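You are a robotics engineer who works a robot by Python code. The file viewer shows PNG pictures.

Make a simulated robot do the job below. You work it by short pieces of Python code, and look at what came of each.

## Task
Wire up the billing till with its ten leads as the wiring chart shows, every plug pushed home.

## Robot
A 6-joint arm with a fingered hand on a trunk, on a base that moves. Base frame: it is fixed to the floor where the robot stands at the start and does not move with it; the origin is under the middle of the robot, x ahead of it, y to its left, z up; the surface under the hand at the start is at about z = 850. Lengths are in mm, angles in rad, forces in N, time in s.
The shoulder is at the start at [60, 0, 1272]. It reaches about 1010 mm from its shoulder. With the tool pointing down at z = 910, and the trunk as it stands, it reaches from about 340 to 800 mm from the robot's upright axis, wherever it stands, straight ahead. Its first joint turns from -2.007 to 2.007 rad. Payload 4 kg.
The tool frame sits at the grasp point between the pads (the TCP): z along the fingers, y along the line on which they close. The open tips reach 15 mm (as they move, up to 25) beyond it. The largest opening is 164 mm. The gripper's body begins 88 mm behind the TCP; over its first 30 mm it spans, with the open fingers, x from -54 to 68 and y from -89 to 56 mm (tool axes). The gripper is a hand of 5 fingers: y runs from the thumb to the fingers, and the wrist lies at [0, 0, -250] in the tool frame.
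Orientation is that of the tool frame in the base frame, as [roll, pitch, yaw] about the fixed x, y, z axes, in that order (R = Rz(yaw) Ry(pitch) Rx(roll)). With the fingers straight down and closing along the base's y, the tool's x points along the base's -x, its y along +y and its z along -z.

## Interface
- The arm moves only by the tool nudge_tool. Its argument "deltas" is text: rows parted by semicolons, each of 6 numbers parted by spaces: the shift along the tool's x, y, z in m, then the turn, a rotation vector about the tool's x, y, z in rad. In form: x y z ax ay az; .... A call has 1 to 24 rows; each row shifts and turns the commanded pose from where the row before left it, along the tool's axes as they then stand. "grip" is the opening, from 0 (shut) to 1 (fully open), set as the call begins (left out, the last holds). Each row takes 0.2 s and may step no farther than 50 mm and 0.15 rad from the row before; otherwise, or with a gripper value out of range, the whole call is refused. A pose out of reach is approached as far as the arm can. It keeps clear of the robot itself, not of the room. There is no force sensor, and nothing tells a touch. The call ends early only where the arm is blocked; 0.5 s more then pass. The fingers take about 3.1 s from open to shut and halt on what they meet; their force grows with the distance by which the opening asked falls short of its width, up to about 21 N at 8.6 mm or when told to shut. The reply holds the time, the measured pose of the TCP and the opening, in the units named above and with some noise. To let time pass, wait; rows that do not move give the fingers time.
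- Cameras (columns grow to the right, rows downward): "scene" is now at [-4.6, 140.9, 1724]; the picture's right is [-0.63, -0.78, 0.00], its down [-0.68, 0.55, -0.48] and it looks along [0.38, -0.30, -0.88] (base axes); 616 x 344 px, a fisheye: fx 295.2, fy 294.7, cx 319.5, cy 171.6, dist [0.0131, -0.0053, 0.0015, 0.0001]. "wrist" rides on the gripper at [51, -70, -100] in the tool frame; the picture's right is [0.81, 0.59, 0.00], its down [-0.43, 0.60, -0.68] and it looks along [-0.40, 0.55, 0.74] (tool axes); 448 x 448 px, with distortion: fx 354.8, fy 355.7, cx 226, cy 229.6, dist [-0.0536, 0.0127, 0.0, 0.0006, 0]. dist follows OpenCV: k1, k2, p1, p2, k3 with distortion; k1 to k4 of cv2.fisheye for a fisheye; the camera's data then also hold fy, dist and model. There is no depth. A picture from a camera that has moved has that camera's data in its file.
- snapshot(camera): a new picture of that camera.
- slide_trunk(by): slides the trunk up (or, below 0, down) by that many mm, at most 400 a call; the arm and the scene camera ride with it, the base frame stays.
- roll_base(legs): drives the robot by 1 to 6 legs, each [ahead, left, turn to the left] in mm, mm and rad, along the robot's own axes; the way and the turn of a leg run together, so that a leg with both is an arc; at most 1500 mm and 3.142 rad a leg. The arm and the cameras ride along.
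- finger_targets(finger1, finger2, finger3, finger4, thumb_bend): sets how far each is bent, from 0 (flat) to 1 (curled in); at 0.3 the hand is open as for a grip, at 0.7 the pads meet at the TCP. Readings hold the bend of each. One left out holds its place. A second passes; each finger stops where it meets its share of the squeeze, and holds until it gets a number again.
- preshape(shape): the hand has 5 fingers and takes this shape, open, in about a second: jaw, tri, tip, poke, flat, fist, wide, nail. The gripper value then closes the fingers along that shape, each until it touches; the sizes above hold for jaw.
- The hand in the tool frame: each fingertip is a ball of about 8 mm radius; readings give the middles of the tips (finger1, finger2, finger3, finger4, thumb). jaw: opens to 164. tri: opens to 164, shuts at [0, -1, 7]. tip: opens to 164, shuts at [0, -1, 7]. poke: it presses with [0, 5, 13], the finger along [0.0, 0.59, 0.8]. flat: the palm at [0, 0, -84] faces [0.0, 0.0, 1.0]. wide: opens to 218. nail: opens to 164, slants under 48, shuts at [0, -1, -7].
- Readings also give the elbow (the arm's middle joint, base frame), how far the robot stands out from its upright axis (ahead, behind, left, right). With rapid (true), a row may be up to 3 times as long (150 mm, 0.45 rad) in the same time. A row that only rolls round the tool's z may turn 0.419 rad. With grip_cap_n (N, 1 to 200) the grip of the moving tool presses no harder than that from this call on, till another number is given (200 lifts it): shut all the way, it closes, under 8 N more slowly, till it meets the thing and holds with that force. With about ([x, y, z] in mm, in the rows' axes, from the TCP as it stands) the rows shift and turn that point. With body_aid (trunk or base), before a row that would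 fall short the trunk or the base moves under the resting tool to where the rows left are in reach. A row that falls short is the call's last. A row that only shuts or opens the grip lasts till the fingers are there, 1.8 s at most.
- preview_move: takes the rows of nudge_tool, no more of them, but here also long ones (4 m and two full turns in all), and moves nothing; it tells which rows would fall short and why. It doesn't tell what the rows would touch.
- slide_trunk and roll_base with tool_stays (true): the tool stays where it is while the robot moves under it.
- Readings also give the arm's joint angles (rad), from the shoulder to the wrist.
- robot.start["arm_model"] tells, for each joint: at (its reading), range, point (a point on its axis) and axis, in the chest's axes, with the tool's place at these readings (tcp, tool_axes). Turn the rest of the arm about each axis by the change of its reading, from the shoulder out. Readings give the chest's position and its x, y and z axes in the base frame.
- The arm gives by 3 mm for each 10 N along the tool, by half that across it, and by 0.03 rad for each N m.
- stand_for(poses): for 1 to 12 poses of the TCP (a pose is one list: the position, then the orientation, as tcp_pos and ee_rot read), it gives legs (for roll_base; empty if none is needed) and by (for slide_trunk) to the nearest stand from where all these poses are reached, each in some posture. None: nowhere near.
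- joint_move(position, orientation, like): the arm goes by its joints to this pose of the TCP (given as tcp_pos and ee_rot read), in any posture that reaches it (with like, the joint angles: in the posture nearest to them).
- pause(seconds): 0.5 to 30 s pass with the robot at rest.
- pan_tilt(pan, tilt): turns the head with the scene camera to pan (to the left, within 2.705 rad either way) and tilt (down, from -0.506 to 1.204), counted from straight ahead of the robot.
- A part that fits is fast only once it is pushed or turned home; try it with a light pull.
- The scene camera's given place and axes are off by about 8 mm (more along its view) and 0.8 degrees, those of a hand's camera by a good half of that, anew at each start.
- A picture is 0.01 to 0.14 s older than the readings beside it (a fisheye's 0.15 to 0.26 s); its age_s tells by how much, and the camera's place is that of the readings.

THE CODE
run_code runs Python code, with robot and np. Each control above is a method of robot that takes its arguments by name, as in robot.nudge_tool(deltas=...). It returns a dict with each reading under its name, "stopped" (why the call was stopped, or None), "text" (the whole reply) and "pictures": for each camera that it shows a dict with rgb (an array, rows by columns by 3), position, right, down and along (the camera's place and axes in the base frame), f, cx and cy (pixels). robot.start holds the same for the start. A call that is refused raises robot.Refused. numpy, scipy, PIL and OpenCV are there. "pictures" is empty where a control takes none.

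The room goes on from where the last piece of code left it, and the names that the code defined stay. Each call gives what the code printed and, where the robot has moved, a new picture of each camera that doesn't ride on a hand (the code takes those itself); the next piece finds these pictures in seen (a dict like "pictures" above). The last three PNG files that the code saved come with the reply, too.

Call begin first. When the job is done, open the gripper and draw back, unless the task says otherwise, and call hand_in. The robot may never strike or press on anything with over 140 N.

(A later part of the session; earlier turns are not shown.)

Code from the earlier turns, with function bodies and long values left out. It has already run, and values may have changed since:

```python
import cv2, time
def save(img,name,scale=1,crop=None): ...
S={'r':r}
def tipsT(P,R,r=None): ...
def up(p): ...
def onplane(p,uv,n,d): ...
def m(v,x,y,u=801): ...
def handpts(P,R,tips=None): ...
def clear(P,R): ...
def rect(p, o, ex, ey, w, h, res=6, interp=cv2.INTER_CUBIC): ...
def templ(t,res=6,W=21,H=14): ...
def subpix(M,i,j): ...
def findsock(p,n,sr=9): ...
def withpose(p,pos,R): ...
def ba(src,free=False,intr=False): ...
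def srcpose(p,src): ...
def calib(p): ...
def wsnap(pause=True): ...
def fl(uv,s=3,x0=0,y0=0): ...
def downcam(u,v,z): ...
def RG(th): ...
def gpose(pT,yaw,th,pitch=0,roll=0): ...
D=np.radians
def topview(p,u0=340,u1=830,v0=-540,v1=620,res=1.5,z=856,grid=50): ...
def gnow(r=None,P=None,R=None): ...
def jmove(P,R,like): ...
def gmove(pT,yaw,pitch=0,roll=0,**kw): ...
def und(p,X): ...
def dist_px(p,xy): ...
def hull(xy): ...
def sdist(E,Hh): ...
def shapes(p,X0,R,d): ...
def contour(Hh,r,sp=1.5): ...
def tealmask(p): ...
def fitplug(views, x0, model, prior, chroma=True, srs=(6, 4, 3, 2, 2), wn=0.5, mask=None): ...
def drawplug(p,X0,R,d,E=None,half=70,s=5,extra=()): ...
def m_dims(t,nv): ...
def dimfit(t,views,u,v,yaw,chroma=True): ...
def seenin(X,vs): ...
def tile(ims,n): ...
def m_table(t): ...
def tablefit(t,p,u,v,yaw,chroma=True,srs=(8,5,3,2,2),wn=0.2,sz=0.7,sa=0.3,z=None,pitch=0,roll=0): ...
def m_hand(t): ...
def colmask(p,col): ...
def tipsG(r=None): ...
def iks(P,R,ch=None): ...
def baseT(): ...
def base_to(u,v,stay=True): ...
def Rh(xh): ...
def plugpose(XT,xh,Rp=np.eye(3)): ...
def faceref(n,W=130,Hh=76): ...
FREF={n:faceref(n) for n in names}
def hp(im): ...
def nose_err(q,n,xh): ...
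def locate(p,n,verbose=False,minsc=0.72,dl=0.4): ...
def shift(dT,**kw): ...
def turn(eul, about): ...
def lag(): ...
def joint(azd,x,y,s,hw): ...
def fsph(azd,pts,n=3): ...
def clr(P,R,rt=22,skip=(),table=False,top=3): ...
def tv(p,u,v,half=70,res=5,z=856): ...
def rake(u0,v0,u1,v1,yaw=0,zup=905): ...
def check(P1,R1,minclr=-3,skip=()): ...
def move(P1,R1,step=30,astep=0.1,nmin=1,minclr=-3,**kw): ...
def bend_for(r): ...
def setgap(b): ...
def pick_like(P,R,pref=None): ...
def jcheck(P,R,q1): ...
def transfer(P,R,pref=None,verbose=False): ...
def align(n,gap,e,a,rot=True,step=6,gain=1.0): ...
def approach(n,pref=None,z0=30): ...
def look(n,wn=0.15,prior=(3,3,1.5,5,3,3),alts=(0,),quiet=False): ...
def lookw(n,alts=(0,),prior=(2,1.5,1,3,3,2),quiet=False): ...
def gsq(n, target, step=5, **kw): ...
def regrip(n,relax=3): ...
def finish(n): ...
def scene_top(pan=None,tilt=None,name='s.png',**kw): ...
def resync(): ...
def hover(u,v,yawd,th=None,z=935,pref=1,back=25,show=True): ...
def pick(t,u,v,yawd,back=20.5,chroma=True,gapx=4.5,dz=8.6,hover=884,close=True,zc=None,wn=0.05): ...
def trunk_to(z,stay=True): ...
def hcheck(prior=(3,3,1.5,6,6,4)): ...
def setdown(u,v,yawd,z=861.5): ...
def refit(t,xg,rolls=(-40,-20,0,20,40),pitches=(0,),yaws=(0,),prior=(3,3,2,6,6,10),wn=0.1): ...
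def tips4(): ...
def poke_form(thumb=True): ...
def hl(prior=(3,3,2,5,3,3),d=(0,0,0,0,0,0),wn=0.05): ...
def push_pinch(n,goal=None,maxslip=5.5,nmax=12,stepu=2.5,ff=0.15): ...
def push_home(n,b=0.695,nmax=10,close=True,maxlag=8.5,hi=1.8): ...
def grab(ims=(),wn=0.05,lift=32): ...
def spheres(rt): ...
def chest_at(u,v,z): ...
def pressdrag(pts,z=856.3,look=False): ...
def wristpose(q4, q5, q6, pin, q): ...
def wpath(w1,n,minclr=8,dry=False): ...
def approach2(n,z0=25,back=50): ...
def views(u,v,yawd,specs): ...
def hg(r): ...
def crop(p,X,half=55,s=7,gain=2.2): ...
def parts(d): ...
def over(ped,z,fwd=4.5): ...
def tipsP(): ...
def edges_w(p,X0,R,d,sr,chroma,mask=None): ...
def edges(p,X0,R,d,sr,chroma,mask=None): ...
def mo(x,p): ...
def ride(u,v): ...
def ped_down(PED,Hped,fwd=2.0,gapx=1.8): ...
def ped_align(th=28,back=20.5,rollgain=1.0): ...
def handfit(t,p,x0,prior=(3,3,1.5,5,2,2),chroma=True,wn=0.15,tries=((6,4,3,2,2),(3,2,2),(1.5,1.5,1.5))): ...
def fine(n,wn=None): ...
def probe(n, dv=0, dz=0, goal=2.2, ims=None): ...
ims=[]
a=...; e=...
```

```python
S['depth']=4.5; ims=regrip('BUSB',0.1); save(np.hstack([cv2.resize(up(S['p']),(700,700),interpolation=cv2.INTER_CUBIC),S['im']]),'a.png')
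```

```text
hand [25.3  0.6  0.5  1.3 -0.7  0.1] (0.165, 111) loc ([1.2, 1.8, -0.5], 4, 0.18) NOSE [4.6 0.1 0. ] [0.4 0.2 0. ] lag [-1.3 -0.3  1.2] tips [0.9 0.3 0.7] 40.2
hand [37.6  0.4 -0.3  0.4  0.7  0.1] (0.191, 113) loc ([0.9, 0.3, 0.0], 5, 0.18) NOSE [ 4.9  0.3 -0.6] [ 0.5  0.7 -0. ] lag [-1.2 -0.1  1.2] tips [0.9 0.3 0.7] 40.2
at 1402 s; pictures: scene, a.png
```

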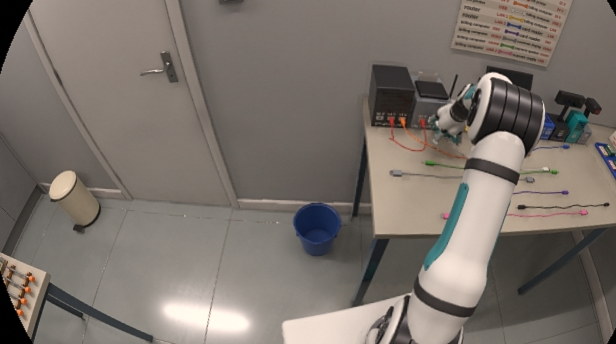

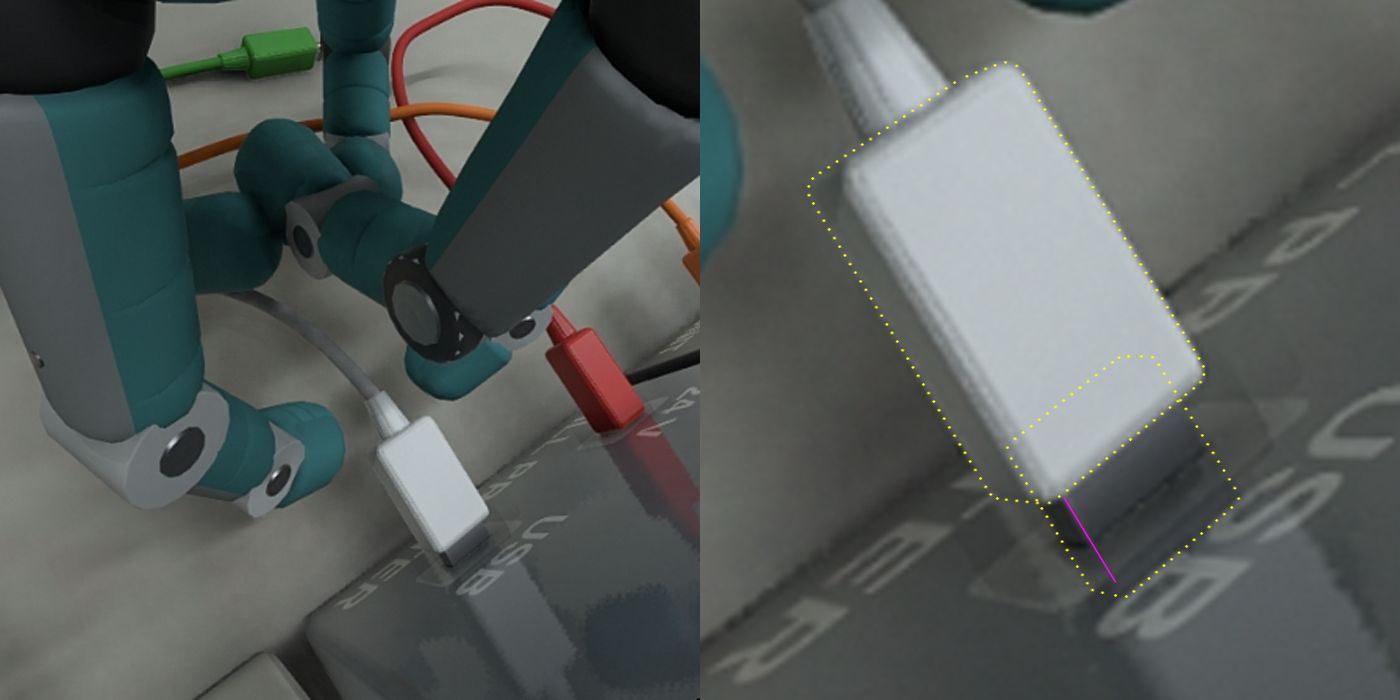

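```python
print(push_home('BUSB',b=0.70,hi=1.2))
```

```text
hand [37.5  0.4 -0.3  0.1  0.6  0.1] (0.152, 123) loc ([0.9, 0.3, -0.0], 5, 0.18) NOSE [ 4.5  0.3 -0.5] [ 0.2  0.6 -0. ] lag [-0.9 -0.1  1.2] tips [-2.   1.5 -1. ] 17.8
hand [33.4  1.8 -0.2  1.7 -0.7  0. ] (0.15, 112) loc ([0.8, 1.9, -0.5], 5, 0.19) NOSE [ 4.5  0.4 -0.6] [ 1.8 -0.6  0. ] lag [0.8 0.7 1.6] tips [-4.   0.9 -1.8] 17.5
hand [31.8  0.5 -0.4 -0.6  0.1  0. ] (0.107, 113) loc ([0.7, 1.1, -0.6], 5, 0.22) NOSE [ 4.5  0.3 -0.2] [-0.5  0.2 -0. ] lag [ 2.2 -0.3  1.5] tips [-4.9  1.2 -2. ] 17.0
hand [30.4  2.   0.1  3.8 -0.3  0.1] (0.234, 52) loc ([0.5, 1.0, -0.3], 5, 0.16) NOSE [4.6 2.1 0.4] [ 3.8 -0.   0. ] lag [ 3.7 -0.1  1.5] tips [-2.9 -1.9 -1.2] 18.5
hand [30.8  0.2 -1.4  4.1  0.2  0.1] (0.122, 100) loc ([0.9, 0.9, -0.8], 5, 0.16) NOSE [ 8.8  0.7 -0.7] [4.2 0.4 0. ] lag [2.9 0.3 1.4] tips [-3.5 -2.8 -0.8] 16.7
hand [30.4 -0.4 -1.2  3.1 -0.5 -0. ] (0.128, 99) loc ([1.3, 0.7, -0.3], 5, 0.13) NOSE [ 9.   0.8 -1. ] [ 3.  -0.1  0. ] lag [4.2 0.2 2. ] tips [-4.  -2.4 -2.9] 16.6
hand [28.1  0.  -1.7 -0.1  0.1 -0.1] (0.099, 99) loc ([1.0, 0.3, -0.7], 3, 0.2) NOSE [ 9.3  0.6 -1.2] [-0.2  0.3  0. ] lag [3.7 1.1 2. ] tips [-6.   1.2 -3.1] 17.9
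3
at 1413 s; pictures: scene, b.png
```

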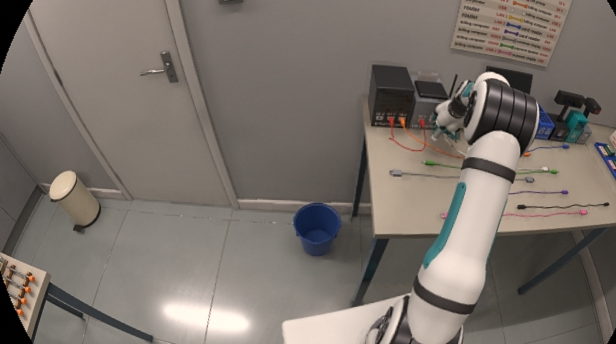

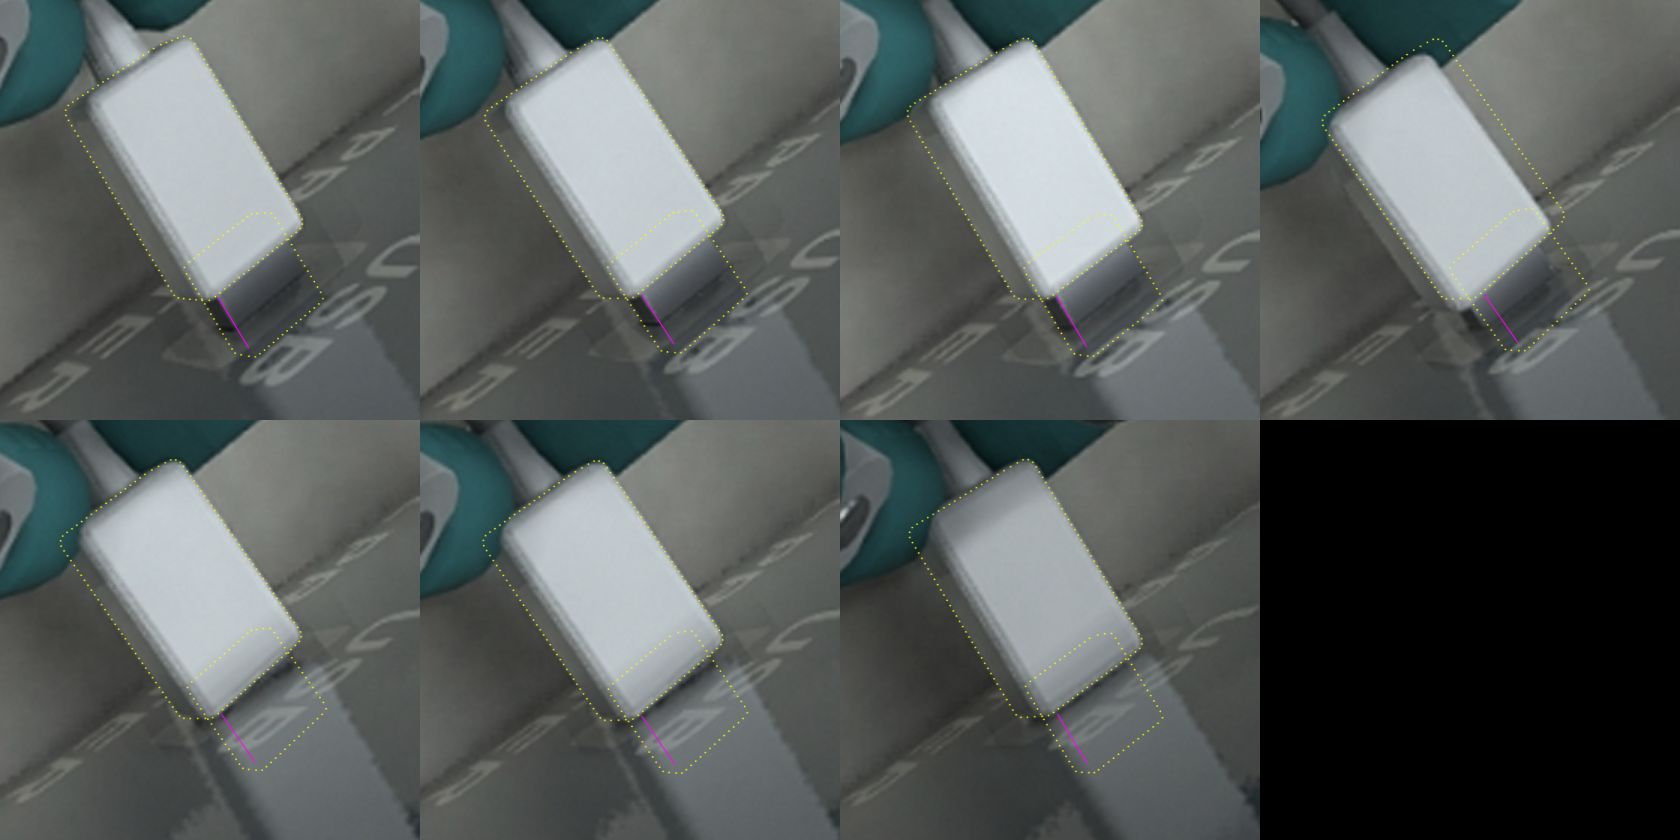

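```python
finish('BUSB'); trunk_to(1190); resync(); gmove([640,310,1010],D(30),step=30); ride(2,30); scene_top(); print(gnow(),S['r']['joint angles'])
```

```text
hand [36.6 -2.6 -7.2  0.1  2.1  0.1] (0.174, 111) loc ([0.8, 0.7, -0.2], 5, 0.16) NOSE [ 9.2  0.4 -0.7] [ 0.2  2.  -0. ] lag [-0.6 -1.1  0.9] tips [ 0.5 -0.6  0.1] 35.1
FINAL depth 9.2 of 8.9
base (array([ 8.004, 38.58 ]), 0.006) [0.857, 0.602, 0.0, 1.655, 0.677, 0.773, 1.545]
(array([ 650.564, -210.051, 1008.505]), array([30.183, -0.026,  0.057])) [0.864, 0.616, 0.0, 1.634, 0.672, 0.784, 1.545]
at 1429 s; pictures: scene, c.png, s.png
```

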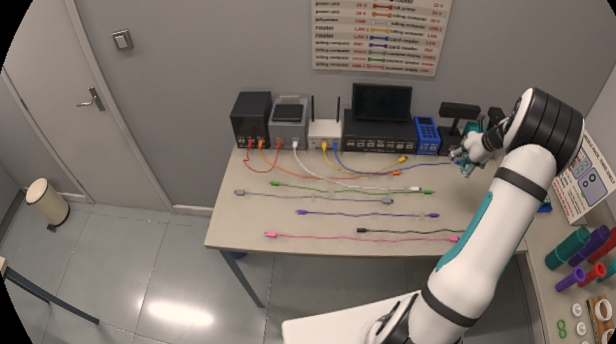

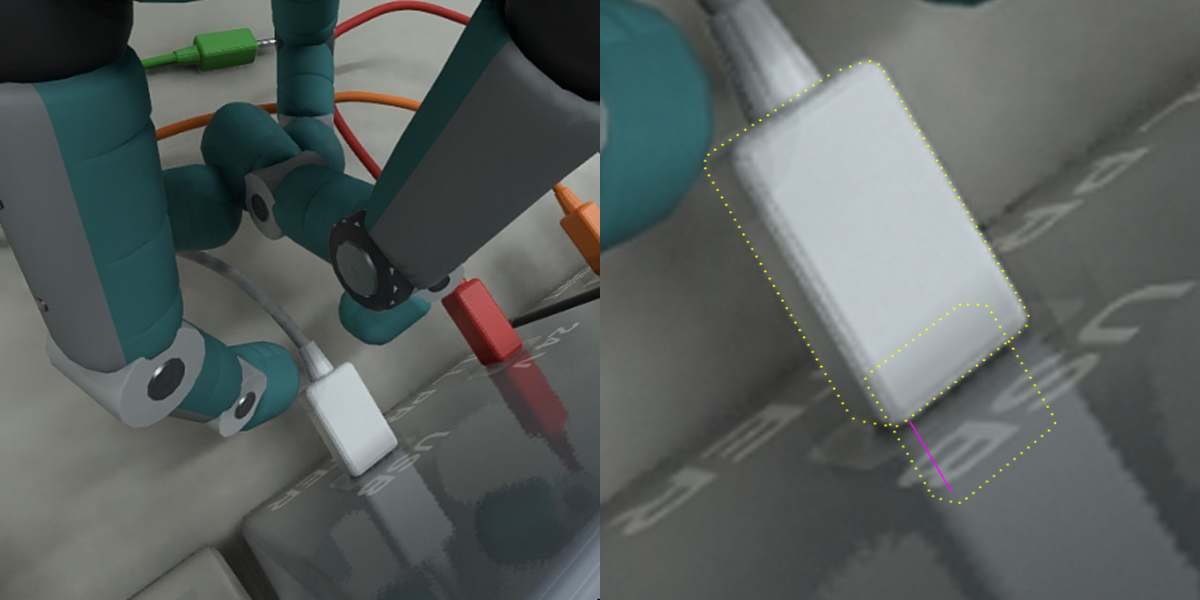

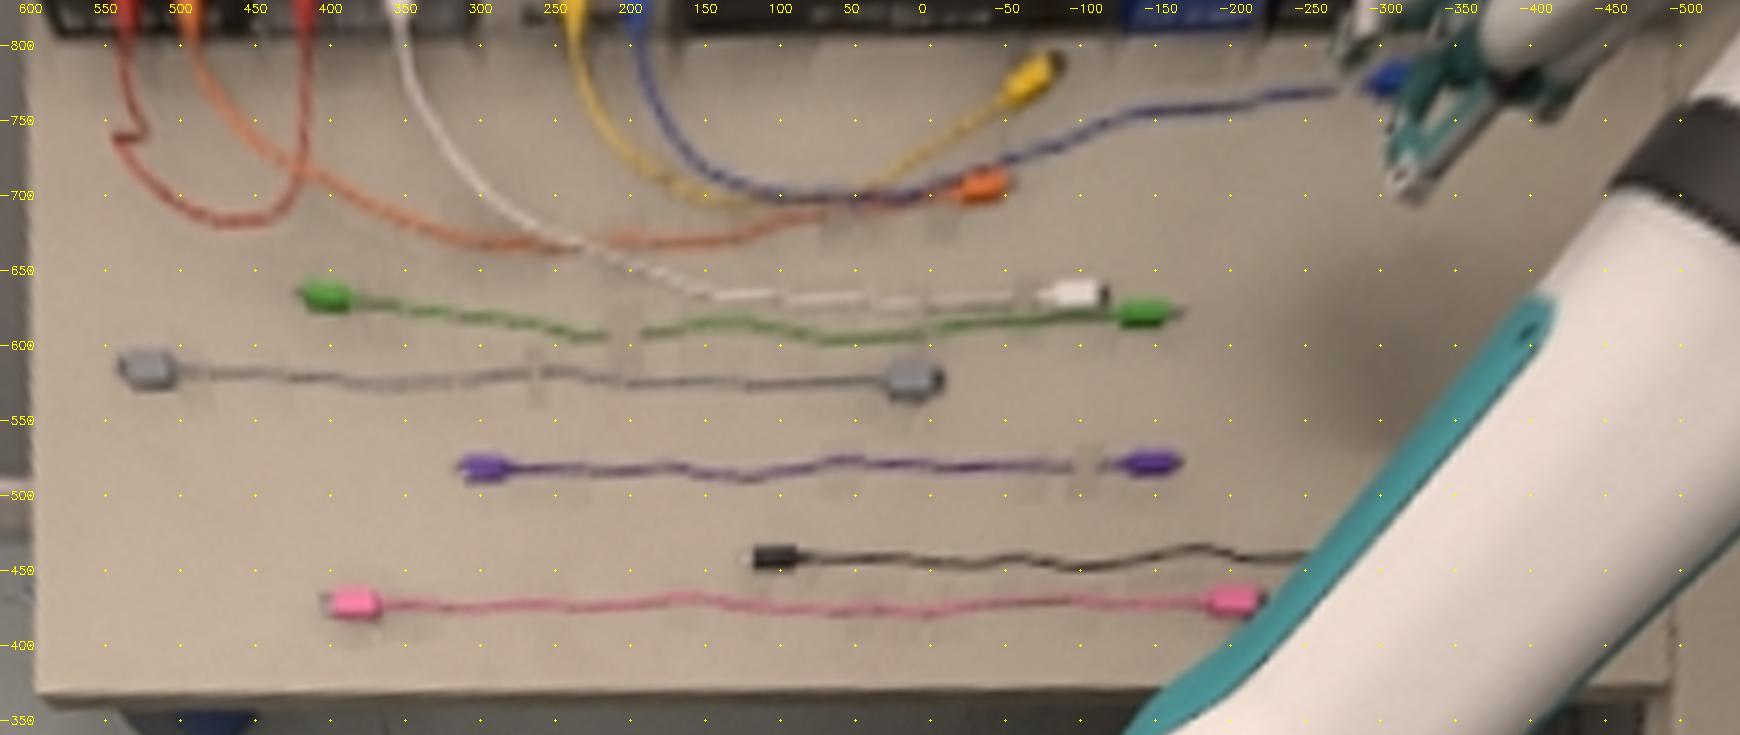

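```python
gmove([580,-120,1010],D(70),step=30); S['th']=D(26)
transfer(*gpose([600,-90,1000],D(-86),S['th']),1); base_to(2,-130); resync()
hover(700,-55,-84,26,z=935,pref=1); print(S['r']['joint angles']); save(topview(S['p'],630,790,-140,20,5,856,10),'a.png'); save(up(S['p']),'b.png',1.5)
```

```text
to [ 0.31  0.51  0.    1.82 -0.62  0.85 -1.27] (143.1, 'c2', 'table') 976 
base (array([  -0.865, -127.167]), -0.003) [-0.009, 0.564, 0.0, 1.728, -0.531, 1.012, -1.054]
clear at pick [(11.9, 'c2', 'table'), (11.9, 'c3', 'table')]
to [-0.06  0.94  0.    1.26 -0.5   1.1  -1.1 ] (56.0, 'f4', 'C') 935 
[-0.063, 0.932, 0.0, 1.264, -0.504, 1.103, -1.1]
at 1444 s; pictures: scene, a.png, b.png
```

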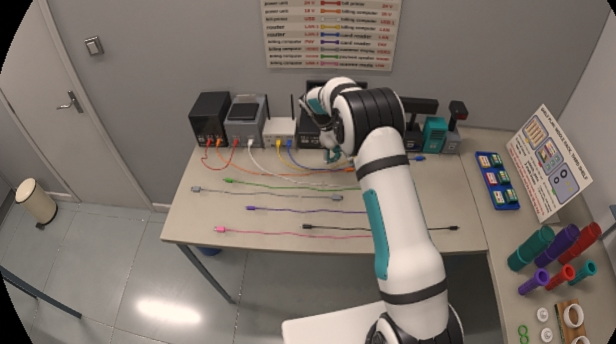

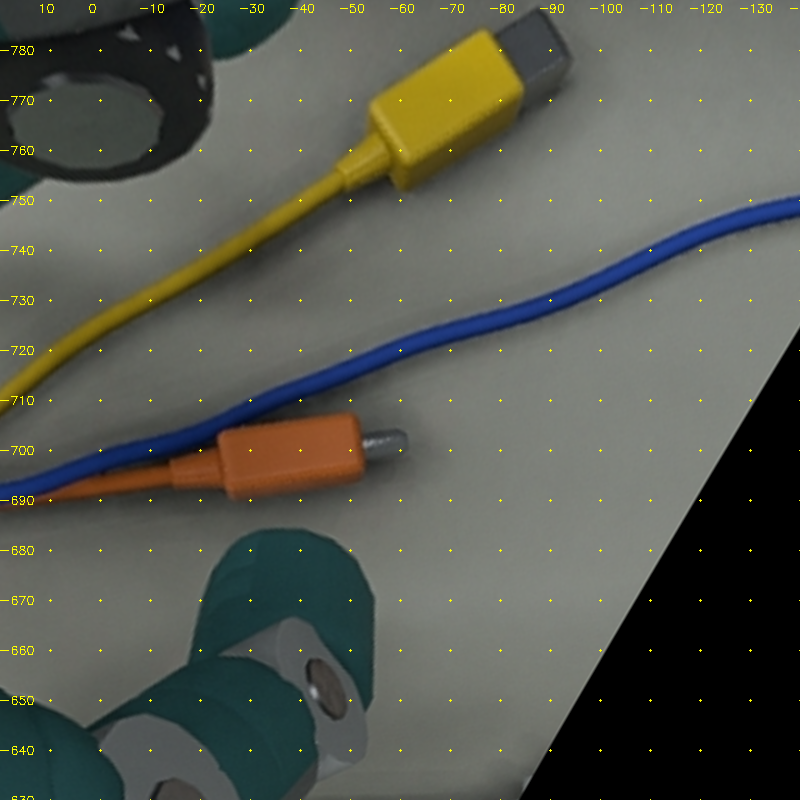

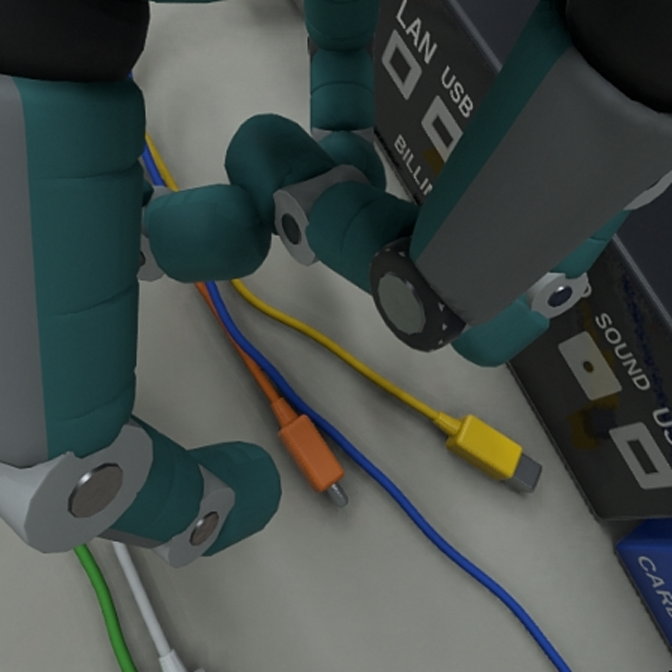

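```python
S['th']=D(22); y=D(-88)
gmove([692,-88,890],y,step=15); hg(21); gmove([692,-88,866],y,step=8); gmove([692,-88,858.4],y,step=4)
gmove([692.5,-39,858.4],y,step=4); gmove([668,-39,858.4],y,step=3); gmove([672,-39,860],y,step=4); gmove([672,-35,890],y,step=8); setgap(0.55); gmove([672,-20,925],y,step=15)
p=wsnap(); save(topview(p,610,750,-110,30,5,856,10),'a.png')
```

```text
at 1460 s; pictures: scene, a.png
```

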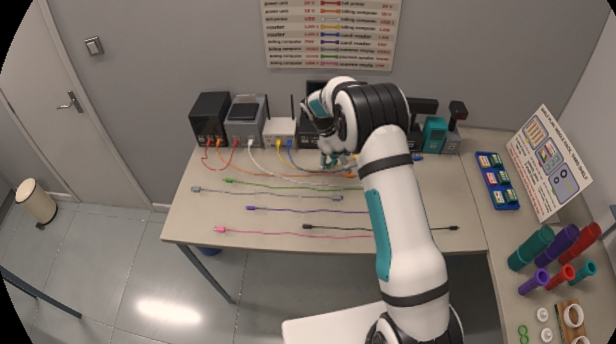

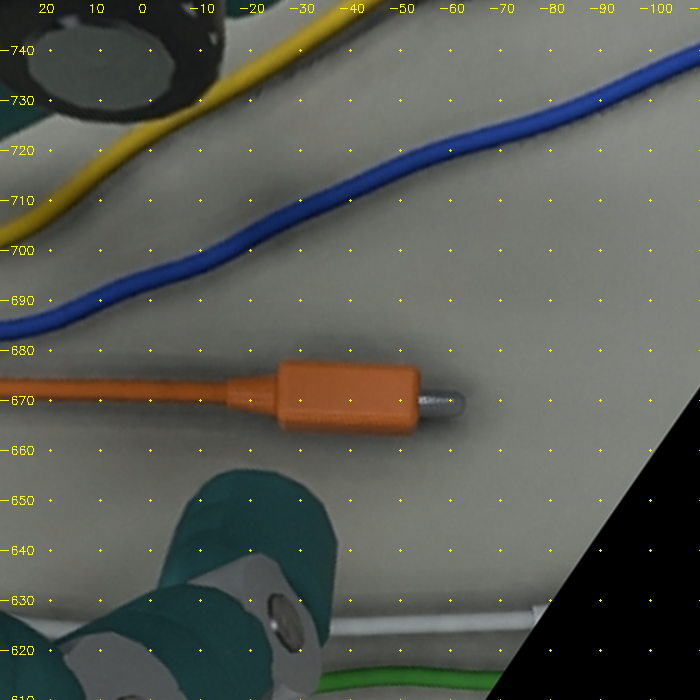

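```python
S['th']=D(26); pick('bar',669.7,-53.5,-92.5,back=20.5,dz=7.8,gapx=2.5,close=False); x_=S['xh']
if abs(x_[1])<1.5 and abs(x_[0]-20.5)<2.5: grab(lift=35); print(tipsP())
```

```text
table [669.4 -53.3 856.3 -92.6   0.    0.1] (141, 0.142)
low [ 18.7  -0.9 -15.7   0.1   0.   -0. ] (121, 0.151, 71)
down 858.6 [20.8 -0.1 -3.   0.3  0.   0. ] (151, 0.146, 93) [[-0.4, -16.5, 1.1], [-0.0, 17.5, 1.7]]
hand [19.8 -0.3 -1.6  0.1 -3.   0. ] (0.157, 28) [[-1.8, -15.0, -0.8], [-1.7, 11.3, 1.9]] tips over centre 3.3 gap 26.4 z 860.1
hand [17.4 -0.7 -4.8  2.1 -2.2  7. ] (0.159, 49) [[-5.1, -15.0, 0.3], [-5.1, 8.3, 3.1]] tips over centre 7.3 gap 23.5 z 899.4
[[-22.7, -12.7, 7.5], [-21.8, 10.8, 7.4]]
at 1473 s; pictures: scene, b.png
```

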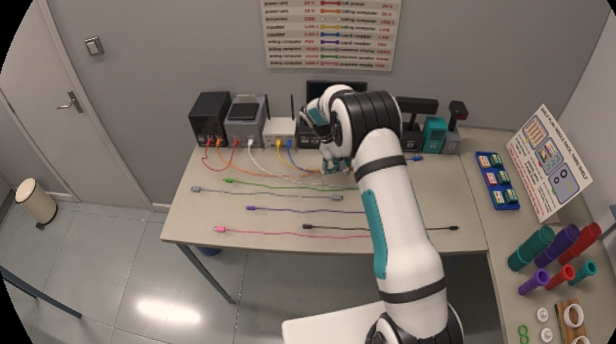

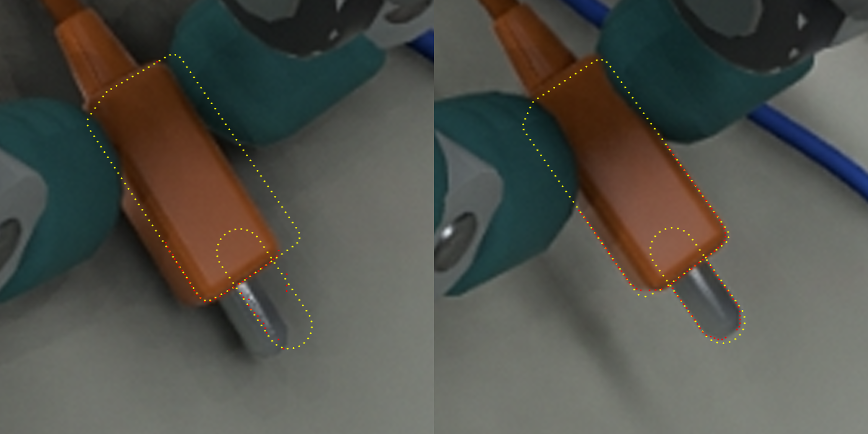

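```python
im=refit('bar',np.array([17.4,-1.5,-2,3,0,0]),rolls=(-20,-5,10,25),pitches=(-4,4)); print(tipsP()); save(np.hstack([cv2.resize(up(S['p']),(700,700),interpolation=cv2.INTER_CUBIC),im]),'a.png')
```

```text
refit [16.6 -1.5 -3.   4.6  4.5 10. ] (107, 0.13, 60) [[-5.1, -15.0, 0.3], [-5.1, 8.3, 3.1]]
[[-22.9, -11.3, 3.6], [-21.3, 12.1, 2.4]]
at 1474 s; pictures: scene, a.png
```

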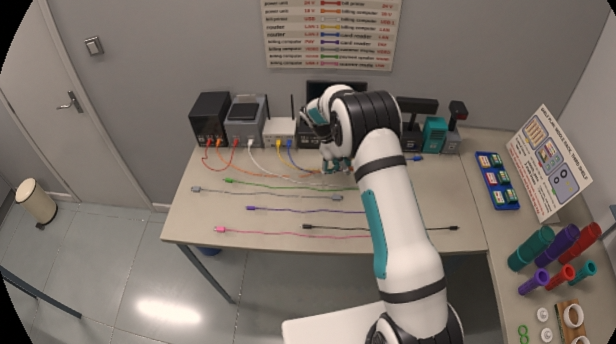

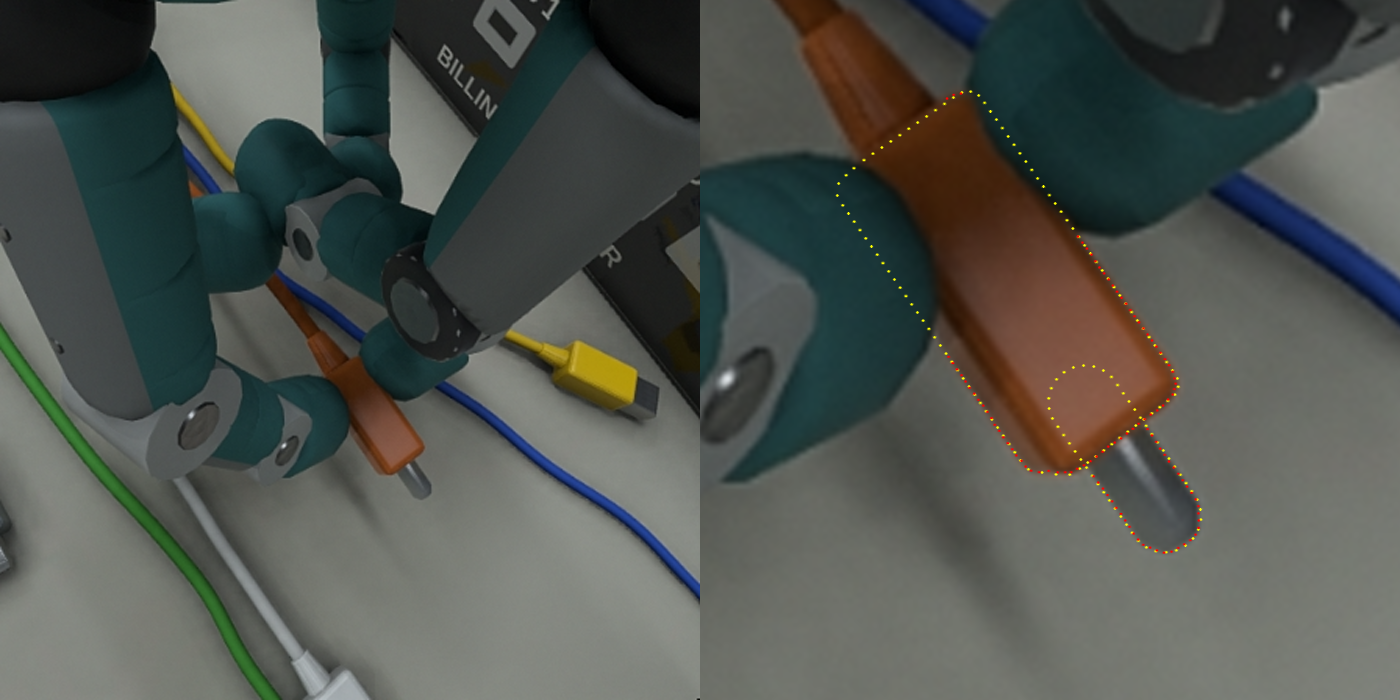

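```python
gmove([675,-20,910],D(-60),step=12,astep=0.06); gmove([690,30,918],D(-25),step=12,astep=0.06); gmove([715,100,922],D(-5),step=12,astep=0.06)
trunk_to(1060); resync(); hl(); print(S['r']['joint angles']); save(up(S['p']),'a.png',1.5)
```

```text
hand [16.6 -1.8 -2.3  4.4  4.5 10. ] (0.119, 64) [[-5.1, -15.0, 0.3], [-5.1, 8.3, 3.1]] tips over centre 2.4 gap 23.5 z 921.4
[-0.147, 0.567, 0.0, 1.573, -0.356, 0.623, -2.414]
at 1484 s; pictures: scene, a.png
```

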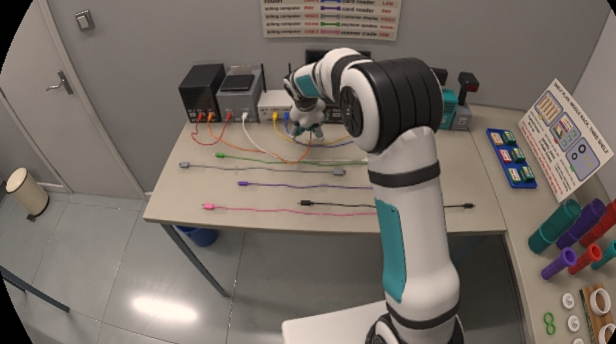

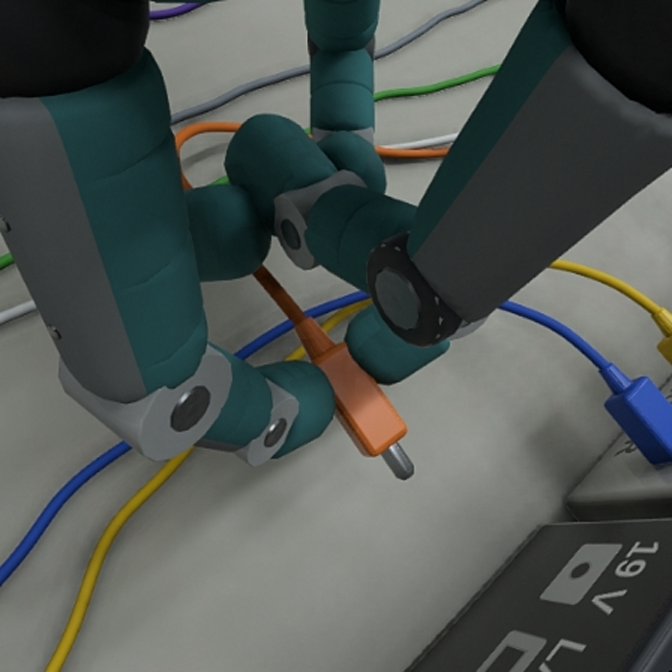

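```python
approach2('C19'); save(np.hstack([cv2.resize(up(S['p']),(700,700),interpolation=cv2.INTER_CUBIC),S['im']]),'a.png',0.8)
if np.abs(S['e'][1:]).max()<0.9 and S['st'][2]>40 and S['inf'] and S['inf'][3]>=3: push_pinch('C19',goal=5.2,maxslip=2.5)
```

```text
hand [16.6 -1.8 -2.3  4.7  4.9 10. ] (109, 0.12, 64)
hand [16.6 -1.7 -2.4  4.8  5.1  9.8] (0.133, 64) loc ([1.2, 0.0, -0.7], 3, 0.11) NOSE [-19.    0.5  -1.8] [0.3 0.3 9.9] lag [-1.  -0.4  1.6] tips [-5.1 -3.4  1.7]
hand [16.6 -1.8 -2.4  4.7  5.1  9.8] (0.133, 63) loc ([0.9, 1.0, -0.4], 6, 0.16) NOSE [-10.1  -0.1   0.5] [-0.4  0.   9.4] lag [-0.9 -0.4  1. ] tips [-5.1 -3.4  1.7]
hand [16.6 -1.8 -2.4  4.8  5.6  9.8] (0.138, 61) loc ([2.1, 1.8, -1.2], 6, 0.18) NOSE [-2.3 -0.5 -0.2] [-0.4  0.5  9.3] lag [-1.2  0.1  1.1] tips [-5.1 -3.4  1.7]
hand [16.6 -1.7 -2.5  4.8  5.6  9.7] (0.142, 59) loc ([0.7, 0.4, -0.4], 6, 0.18) NOSE [-2.5  0.6  0.5] [-0.3  0.4  9.3] lag [-0.7 -0.5  0.5] tips [-5.1 -3.4  1.7]
hand [16.6 -1.7 -2.5  5.   5.6  9.6] (0.145, 61) loc ([1.6, -0.1, -1.0], 6, 0.21) NOSE [-1.4 -0.5 -0. ] [-0.1  0.5  9.2] lag [-1.3  0.   0.6] tips [-5.1 -3.4  1.7]
[-0.176, 0.737, 0.0, 1.388, -0.478, 0.581, -2.288]
hand [16.5 -1.5 -2.6  5.7  6.   9.7] (0.147, 61) loc ([0.4, 1.3, -0.9], 6, 0.15) NOSE [ 0.6  0.3 -0.4] [0.6 0.9 9.1] lag [-0.9 -0.1  0.8] tips [-5.1 -3.4  1.7]
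hand [15.8 -1.7 -2.7  5.2  5.8  9.6] (0.138, 60) loc ([0.6, 0.8, -1.1], 6, 0.19) NOSE [ 1.6  0.4 -0.6] [0.1 0.7 9.1] lag [-0.1 -0.6  0.9] tips [-5.6 -3.4  1.6]
hand [14.3 -1.6 -2.9  5.6  5.8  9.5] (0.135, 61) loc ([0.4, 0.2, -1.6], 6, 0.21) NOSE [ 3.   0.4 -0.5] [0.6 0.7 8.9] lag [-0.5 -0.3  0.5] tips [-6.  -3.6  0.6]
hand [13.4 -1.8 -3.1  5.1  6.   9.2] (0.147, 59) loc ([1.2, 0.7, -0.9], 5, 0.16) NOSE [ 3.9  0.5 -0.8] [-0.1  0.9  8.7] lag [ 0.3 -0.4  0.3] tips [-7.2 -3.8  1.8]
hand [12.8 -1.8 -3.3  4.7  4.5  8.6] (0.148, 56) loc ([0.1, 1.2, -0.4], 5, 0.17) NOSE [ 4.5  0.8 -1.4] [-0.4 -0.5  8.2] lag [ 1.5 -0.7  0.9] tips [-8.2 -3.7  1.4]
hand [11.1 -2.1 -3.2  4.7  4.4  8.5] (0.131, 55) loc ([0.7, 0.5, -1.0], 5, 0.19) NOSE [ 5.3  0.6 -1.2] [-0.5 -0.6  8.1] lag [ 1.6 -0.9  1. ] tips [-8.9 -3.4  0.8]
slip 1.6
at 1499 s; pictures: scene, a.png, b.png
```

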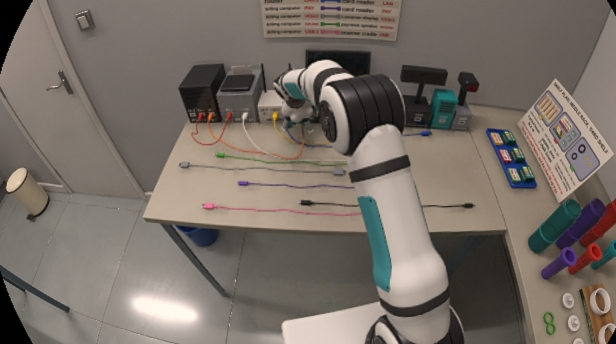

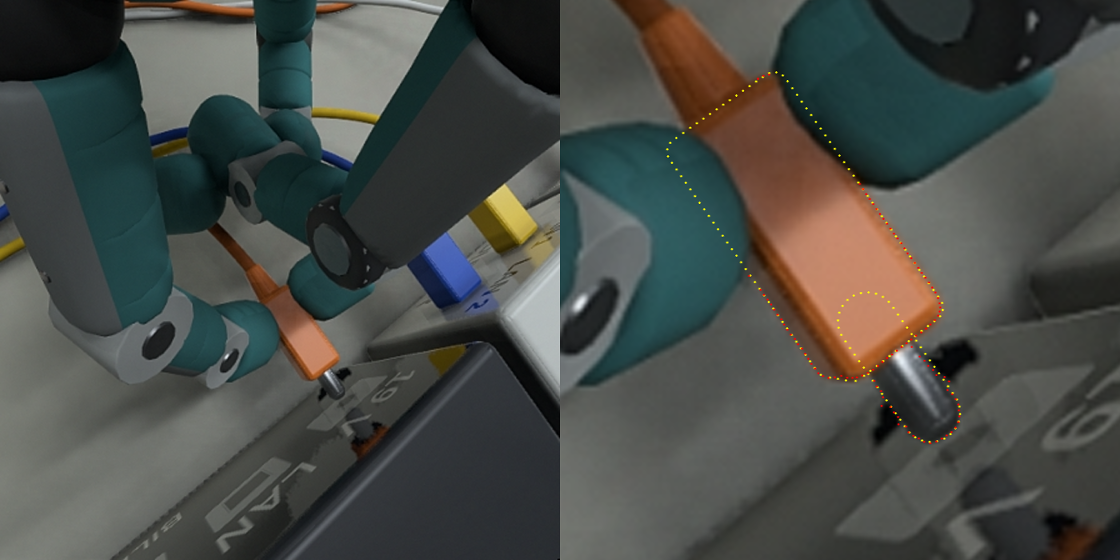

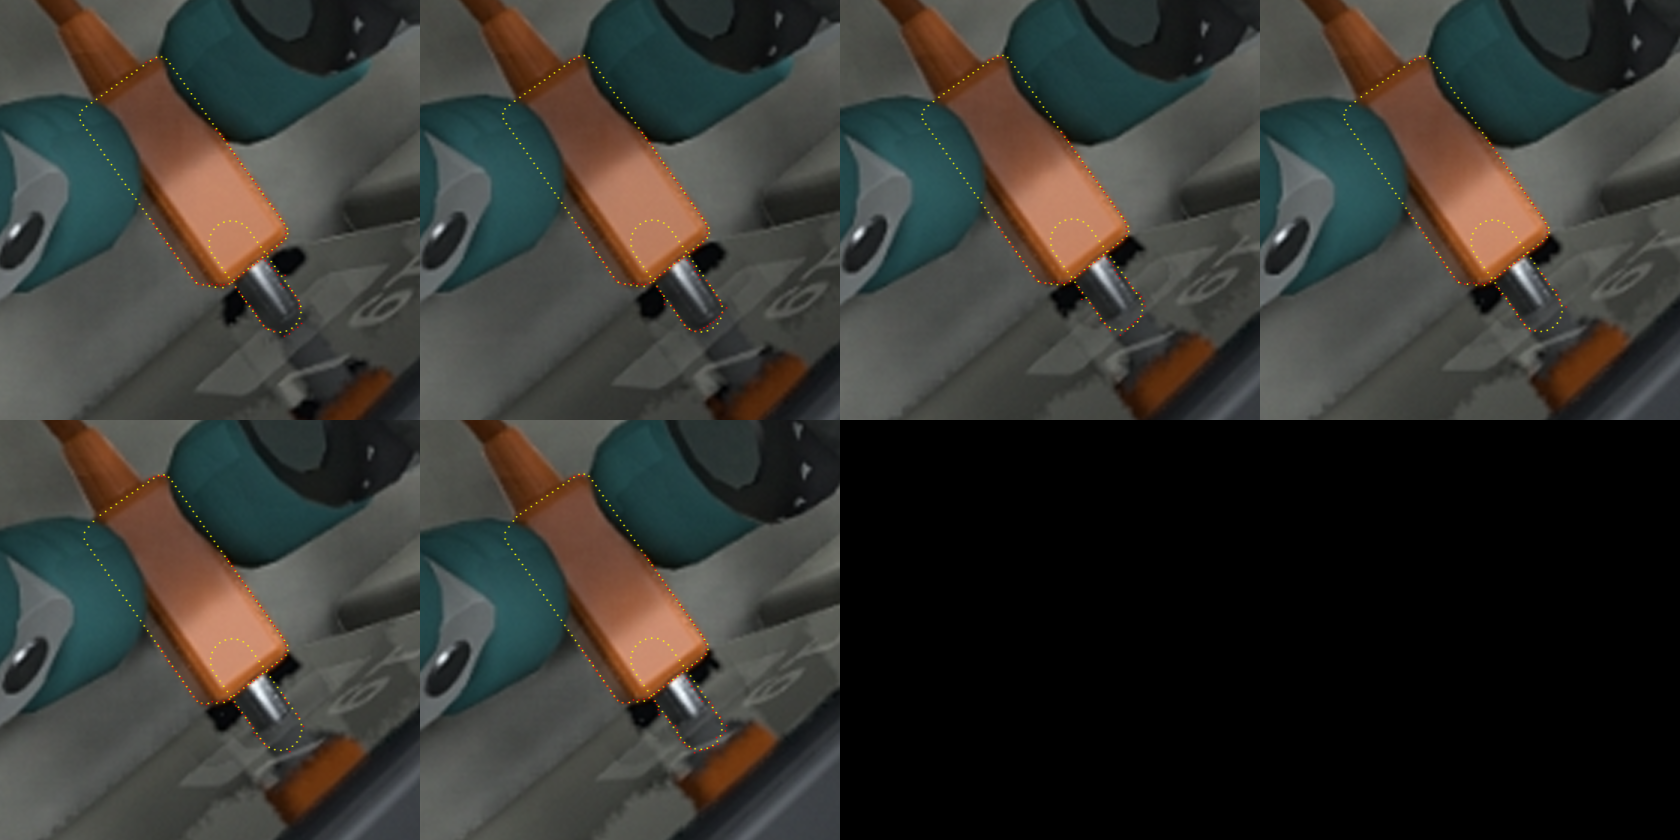

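```python
ims=regrip('C19',5); save(np.hstack(ims),'a.png',0.6)
if S['depth']>4 and S['st'][2]>60: print(push_home('C19',b=0.705))
```

```text
hand [21.  -1.3 -3.6  2.8  4.7  8.5] (0.135, 86) loc ([0.2, 0.6, -1.7], 6, 0.18) NOSE [5.2 0.3 0. ] [-2.2 -0.5  8.2] lag [-1.4 -1.   0.3] tips [-0.4  0.4 -0.3] 31.9
hand [37.9  0.5  0.7 -3.2 -1.8  8.7] (0.166, 107) loc ([1.2, 0.9, -1.0], 3, 0.1) NOSE [ 5.6  0.2 -0.3] [-3.  -1.9  8.7] lag [-1.  -1.1  1.4] tips [-0.4  0.4 -0.3] 31.9
hand [37.1  1.5 -0.5 -3.2 -1.7  8.2] (0.148, 110) loc ([1.3, 0.7, -1.3], 5, 0.21) NOSE [5.4 0.  0.1] [-3.1 -1.8  8.3] lag [-1. -0.  1.] tips [-0.4  0.4 -0.3] 31.9
hand [37.1  0.6 -0.2  0.2 -3.2  8.5] (0.153, 109) loc ([1.6, 0.9, -1.9], 4, 0.2) NOSE [5.4 0.1 0. ] [ 0.4 -3.2  8.6] lag [-1.1 -0.4  1.5] tips [-2.   0.5 -0.2] 15.9
hand [32.9  0.8  1.   4.1 -2.5  8.6] (0.158, 49) loc ([0.3, 1.4, -1.0], 5, 0.17) NOSE [4.7 2.1 0.8] [ 4.2 -2.2  8.7] lag [ 1.1 -1.5  1.1] tips [-0.5 -2.2 -0.5] 16.0
hand [31.8 -1.2 -0.7  3.8 -3.  10.1] (0.429, 56) loc ([0.4, 1.7, -0.6], 5, 0.18) NOSE [5.1 0.3 0.1] [ 3.8 -2.6 10.2] lag [ 2.6 -1.   1.3] tips [-1.6 -2.2 -0.7] 15.7
hand [28.8 -1.4 -0.7 -1.6 -4.6  8.7] (0.156, 90) loc ([-0.1, 0.5, 0.0], 4, 0.18) NOSE [ 5.2 -0.2  0.7] [-1.6 -4.2  8.6] lag [ 2.4 -0.9  2.2] tips [-4.5  1.  -2.2] 16.7
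hand [28.3 -1.  -2.4  2.3 -3.   9.1] (0.129, 90) loc ([0.9, 0.8, -1.4], 5, 0.2) NOSE [6.1 0.2 0.4] [ 2.2 -2.5  9. ] lag [ 2.5 -0.7  2.1] tips [-5.2 -1.  -1.9] 16.8
hand [28.8 -1.5 -3.   1.1 -1.8  8.5] (0.135, 94) loc ([1.2, 0.3, -1.6], 5, 0.21) NOSE [9.8 0.2 0.3] [ 1.1 -1.3  8.4] lag [ 2.4 -0.7  2.6] tips [-4.7 -1.3 -1. ] 16.8
hand [28.2 -1.3 -3.8  0.7 -2.   8.1] (0.128, 94) loc ([1.7, 1.7, -1.7], 4, 0.16) NOSE [10.   0.2  0.4] [ 0.8 -1.5  8. ] lag [ 3.6 -0.2  2. ] tips [-5.3 -1.4 -2. ] 16.5
hand [27.1 -1.7 -4.9  0.6 -0.4  8. ] (0.121, 93) loc ([1.1, 0.6, -1.5], 4, 0.13) NOSE [10.1  0.2  0.1] [0.6 0.3 7.9] lag [ 4.3 -0.5  1.2] tips [-6.4 -1.  -2.6] 16.2
3
at 1518 s; pictures: scene, a.png, b.png
```

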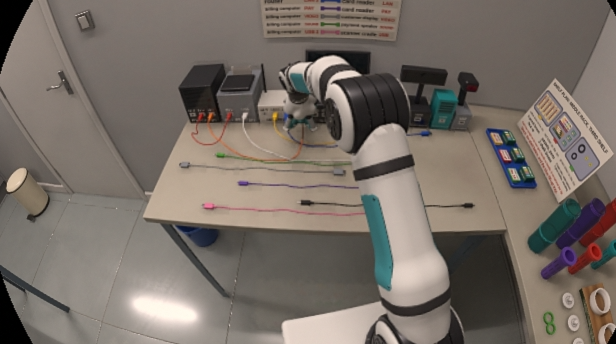

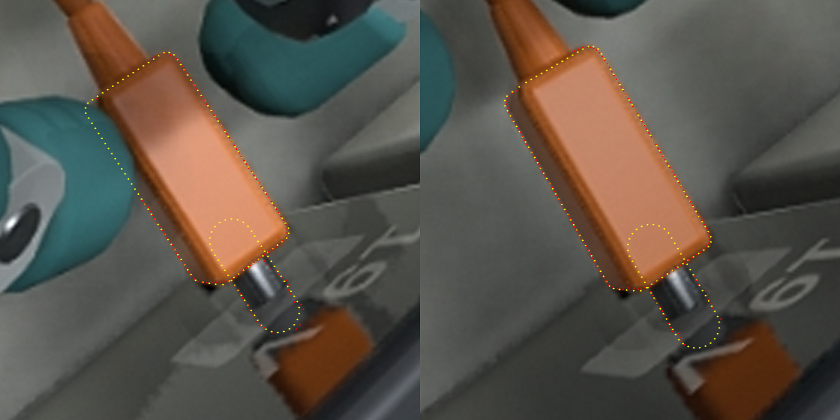

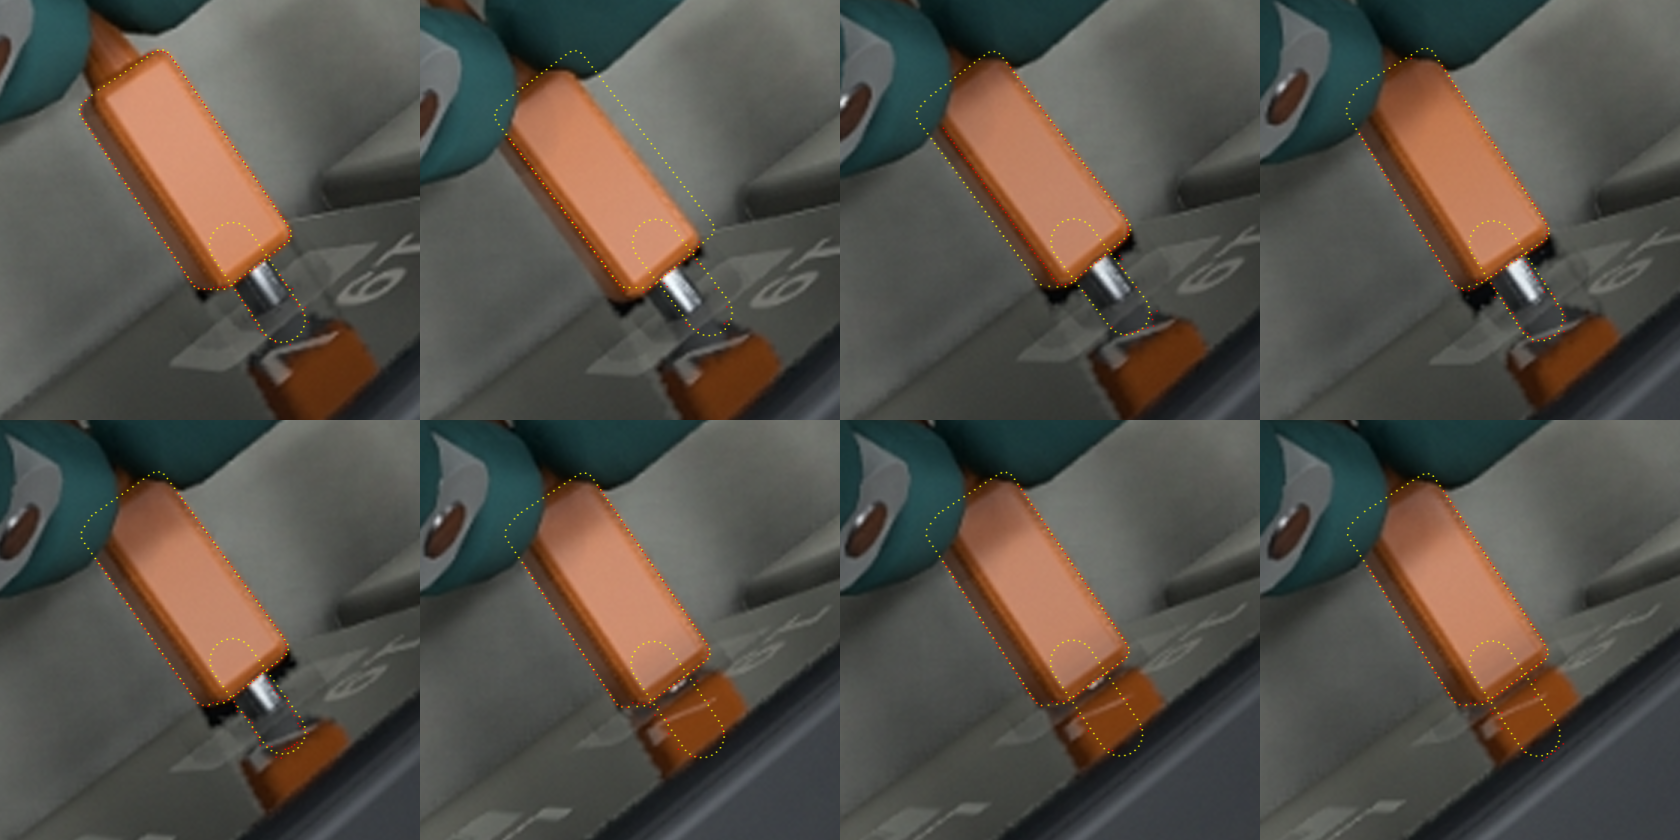

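```python
finish('C19'); trunk_to(1170); resync()
for th in (22,28):
  for yw in (-58,-50,-44):
    print(th,yw,clr(*gpose([764,-63.5,859],D(yw),D(th)),rt=20,table=True,top=3))
S['th']=D(24); gmove([740,-40,950],D(-45),step=25); setgap(0.58); gmove([745,-50,925],D(-45),step=15); p=wsnap(); x,im,st=tablefit('lan',p,775,-81,-58,True); print(x.round(1),st)
save(topview(p,660,800,-130,10,5,856,10),'a.png'); save(up(p),'b.png',1.5)
```

```text
hand [34.4 -1.8 -9.4  0.9  1.   7.7] (0.15, 101) loc ([0.5, 0.9, -0.5], 6, 0.21) NOSE [10.2  0.2 -0.1] [1.  1.  7.7] lag [-1.4 -0.5  2. ] tips [ 0.2 -0.2  0.4] 34.3
FINAL depth 10.2 of 10.2
22 -58 [(-11.5, 'f4', 'C'), (15.5, 'c2', 'table'), (15.5, 'c3', 'table')]
22 -50 [(-7.0, 'f4', 'C'), (15.5, 'c2', 'table'), (15.5, 'c3', 'table')]
22 -44 [(-2.9, 'f4', 'C'), (15.5, 'c2', 'table'), (15.5, 'c3', 'table')]
28 -58 [(-9.2, 'f4', 'C'), (10.0, 'c2', 'table'), (10.0, 'c3', 'table')]
28 -50 [(-3.8, 'f4', 'C'), (10.0, 'c2', 'table'), (10.0, 'c3', 'table')]
28 -44 [(0.7, 'f4', 'C'), (10.0, 'c2', 'table'), (10.0, 'c3', 'table')]
[774.3 -81.  856.8 -57.4   0.    0.1] (133, 0.164)
at 1531 s; pictures: scene, c.png, a.png, b.png
```

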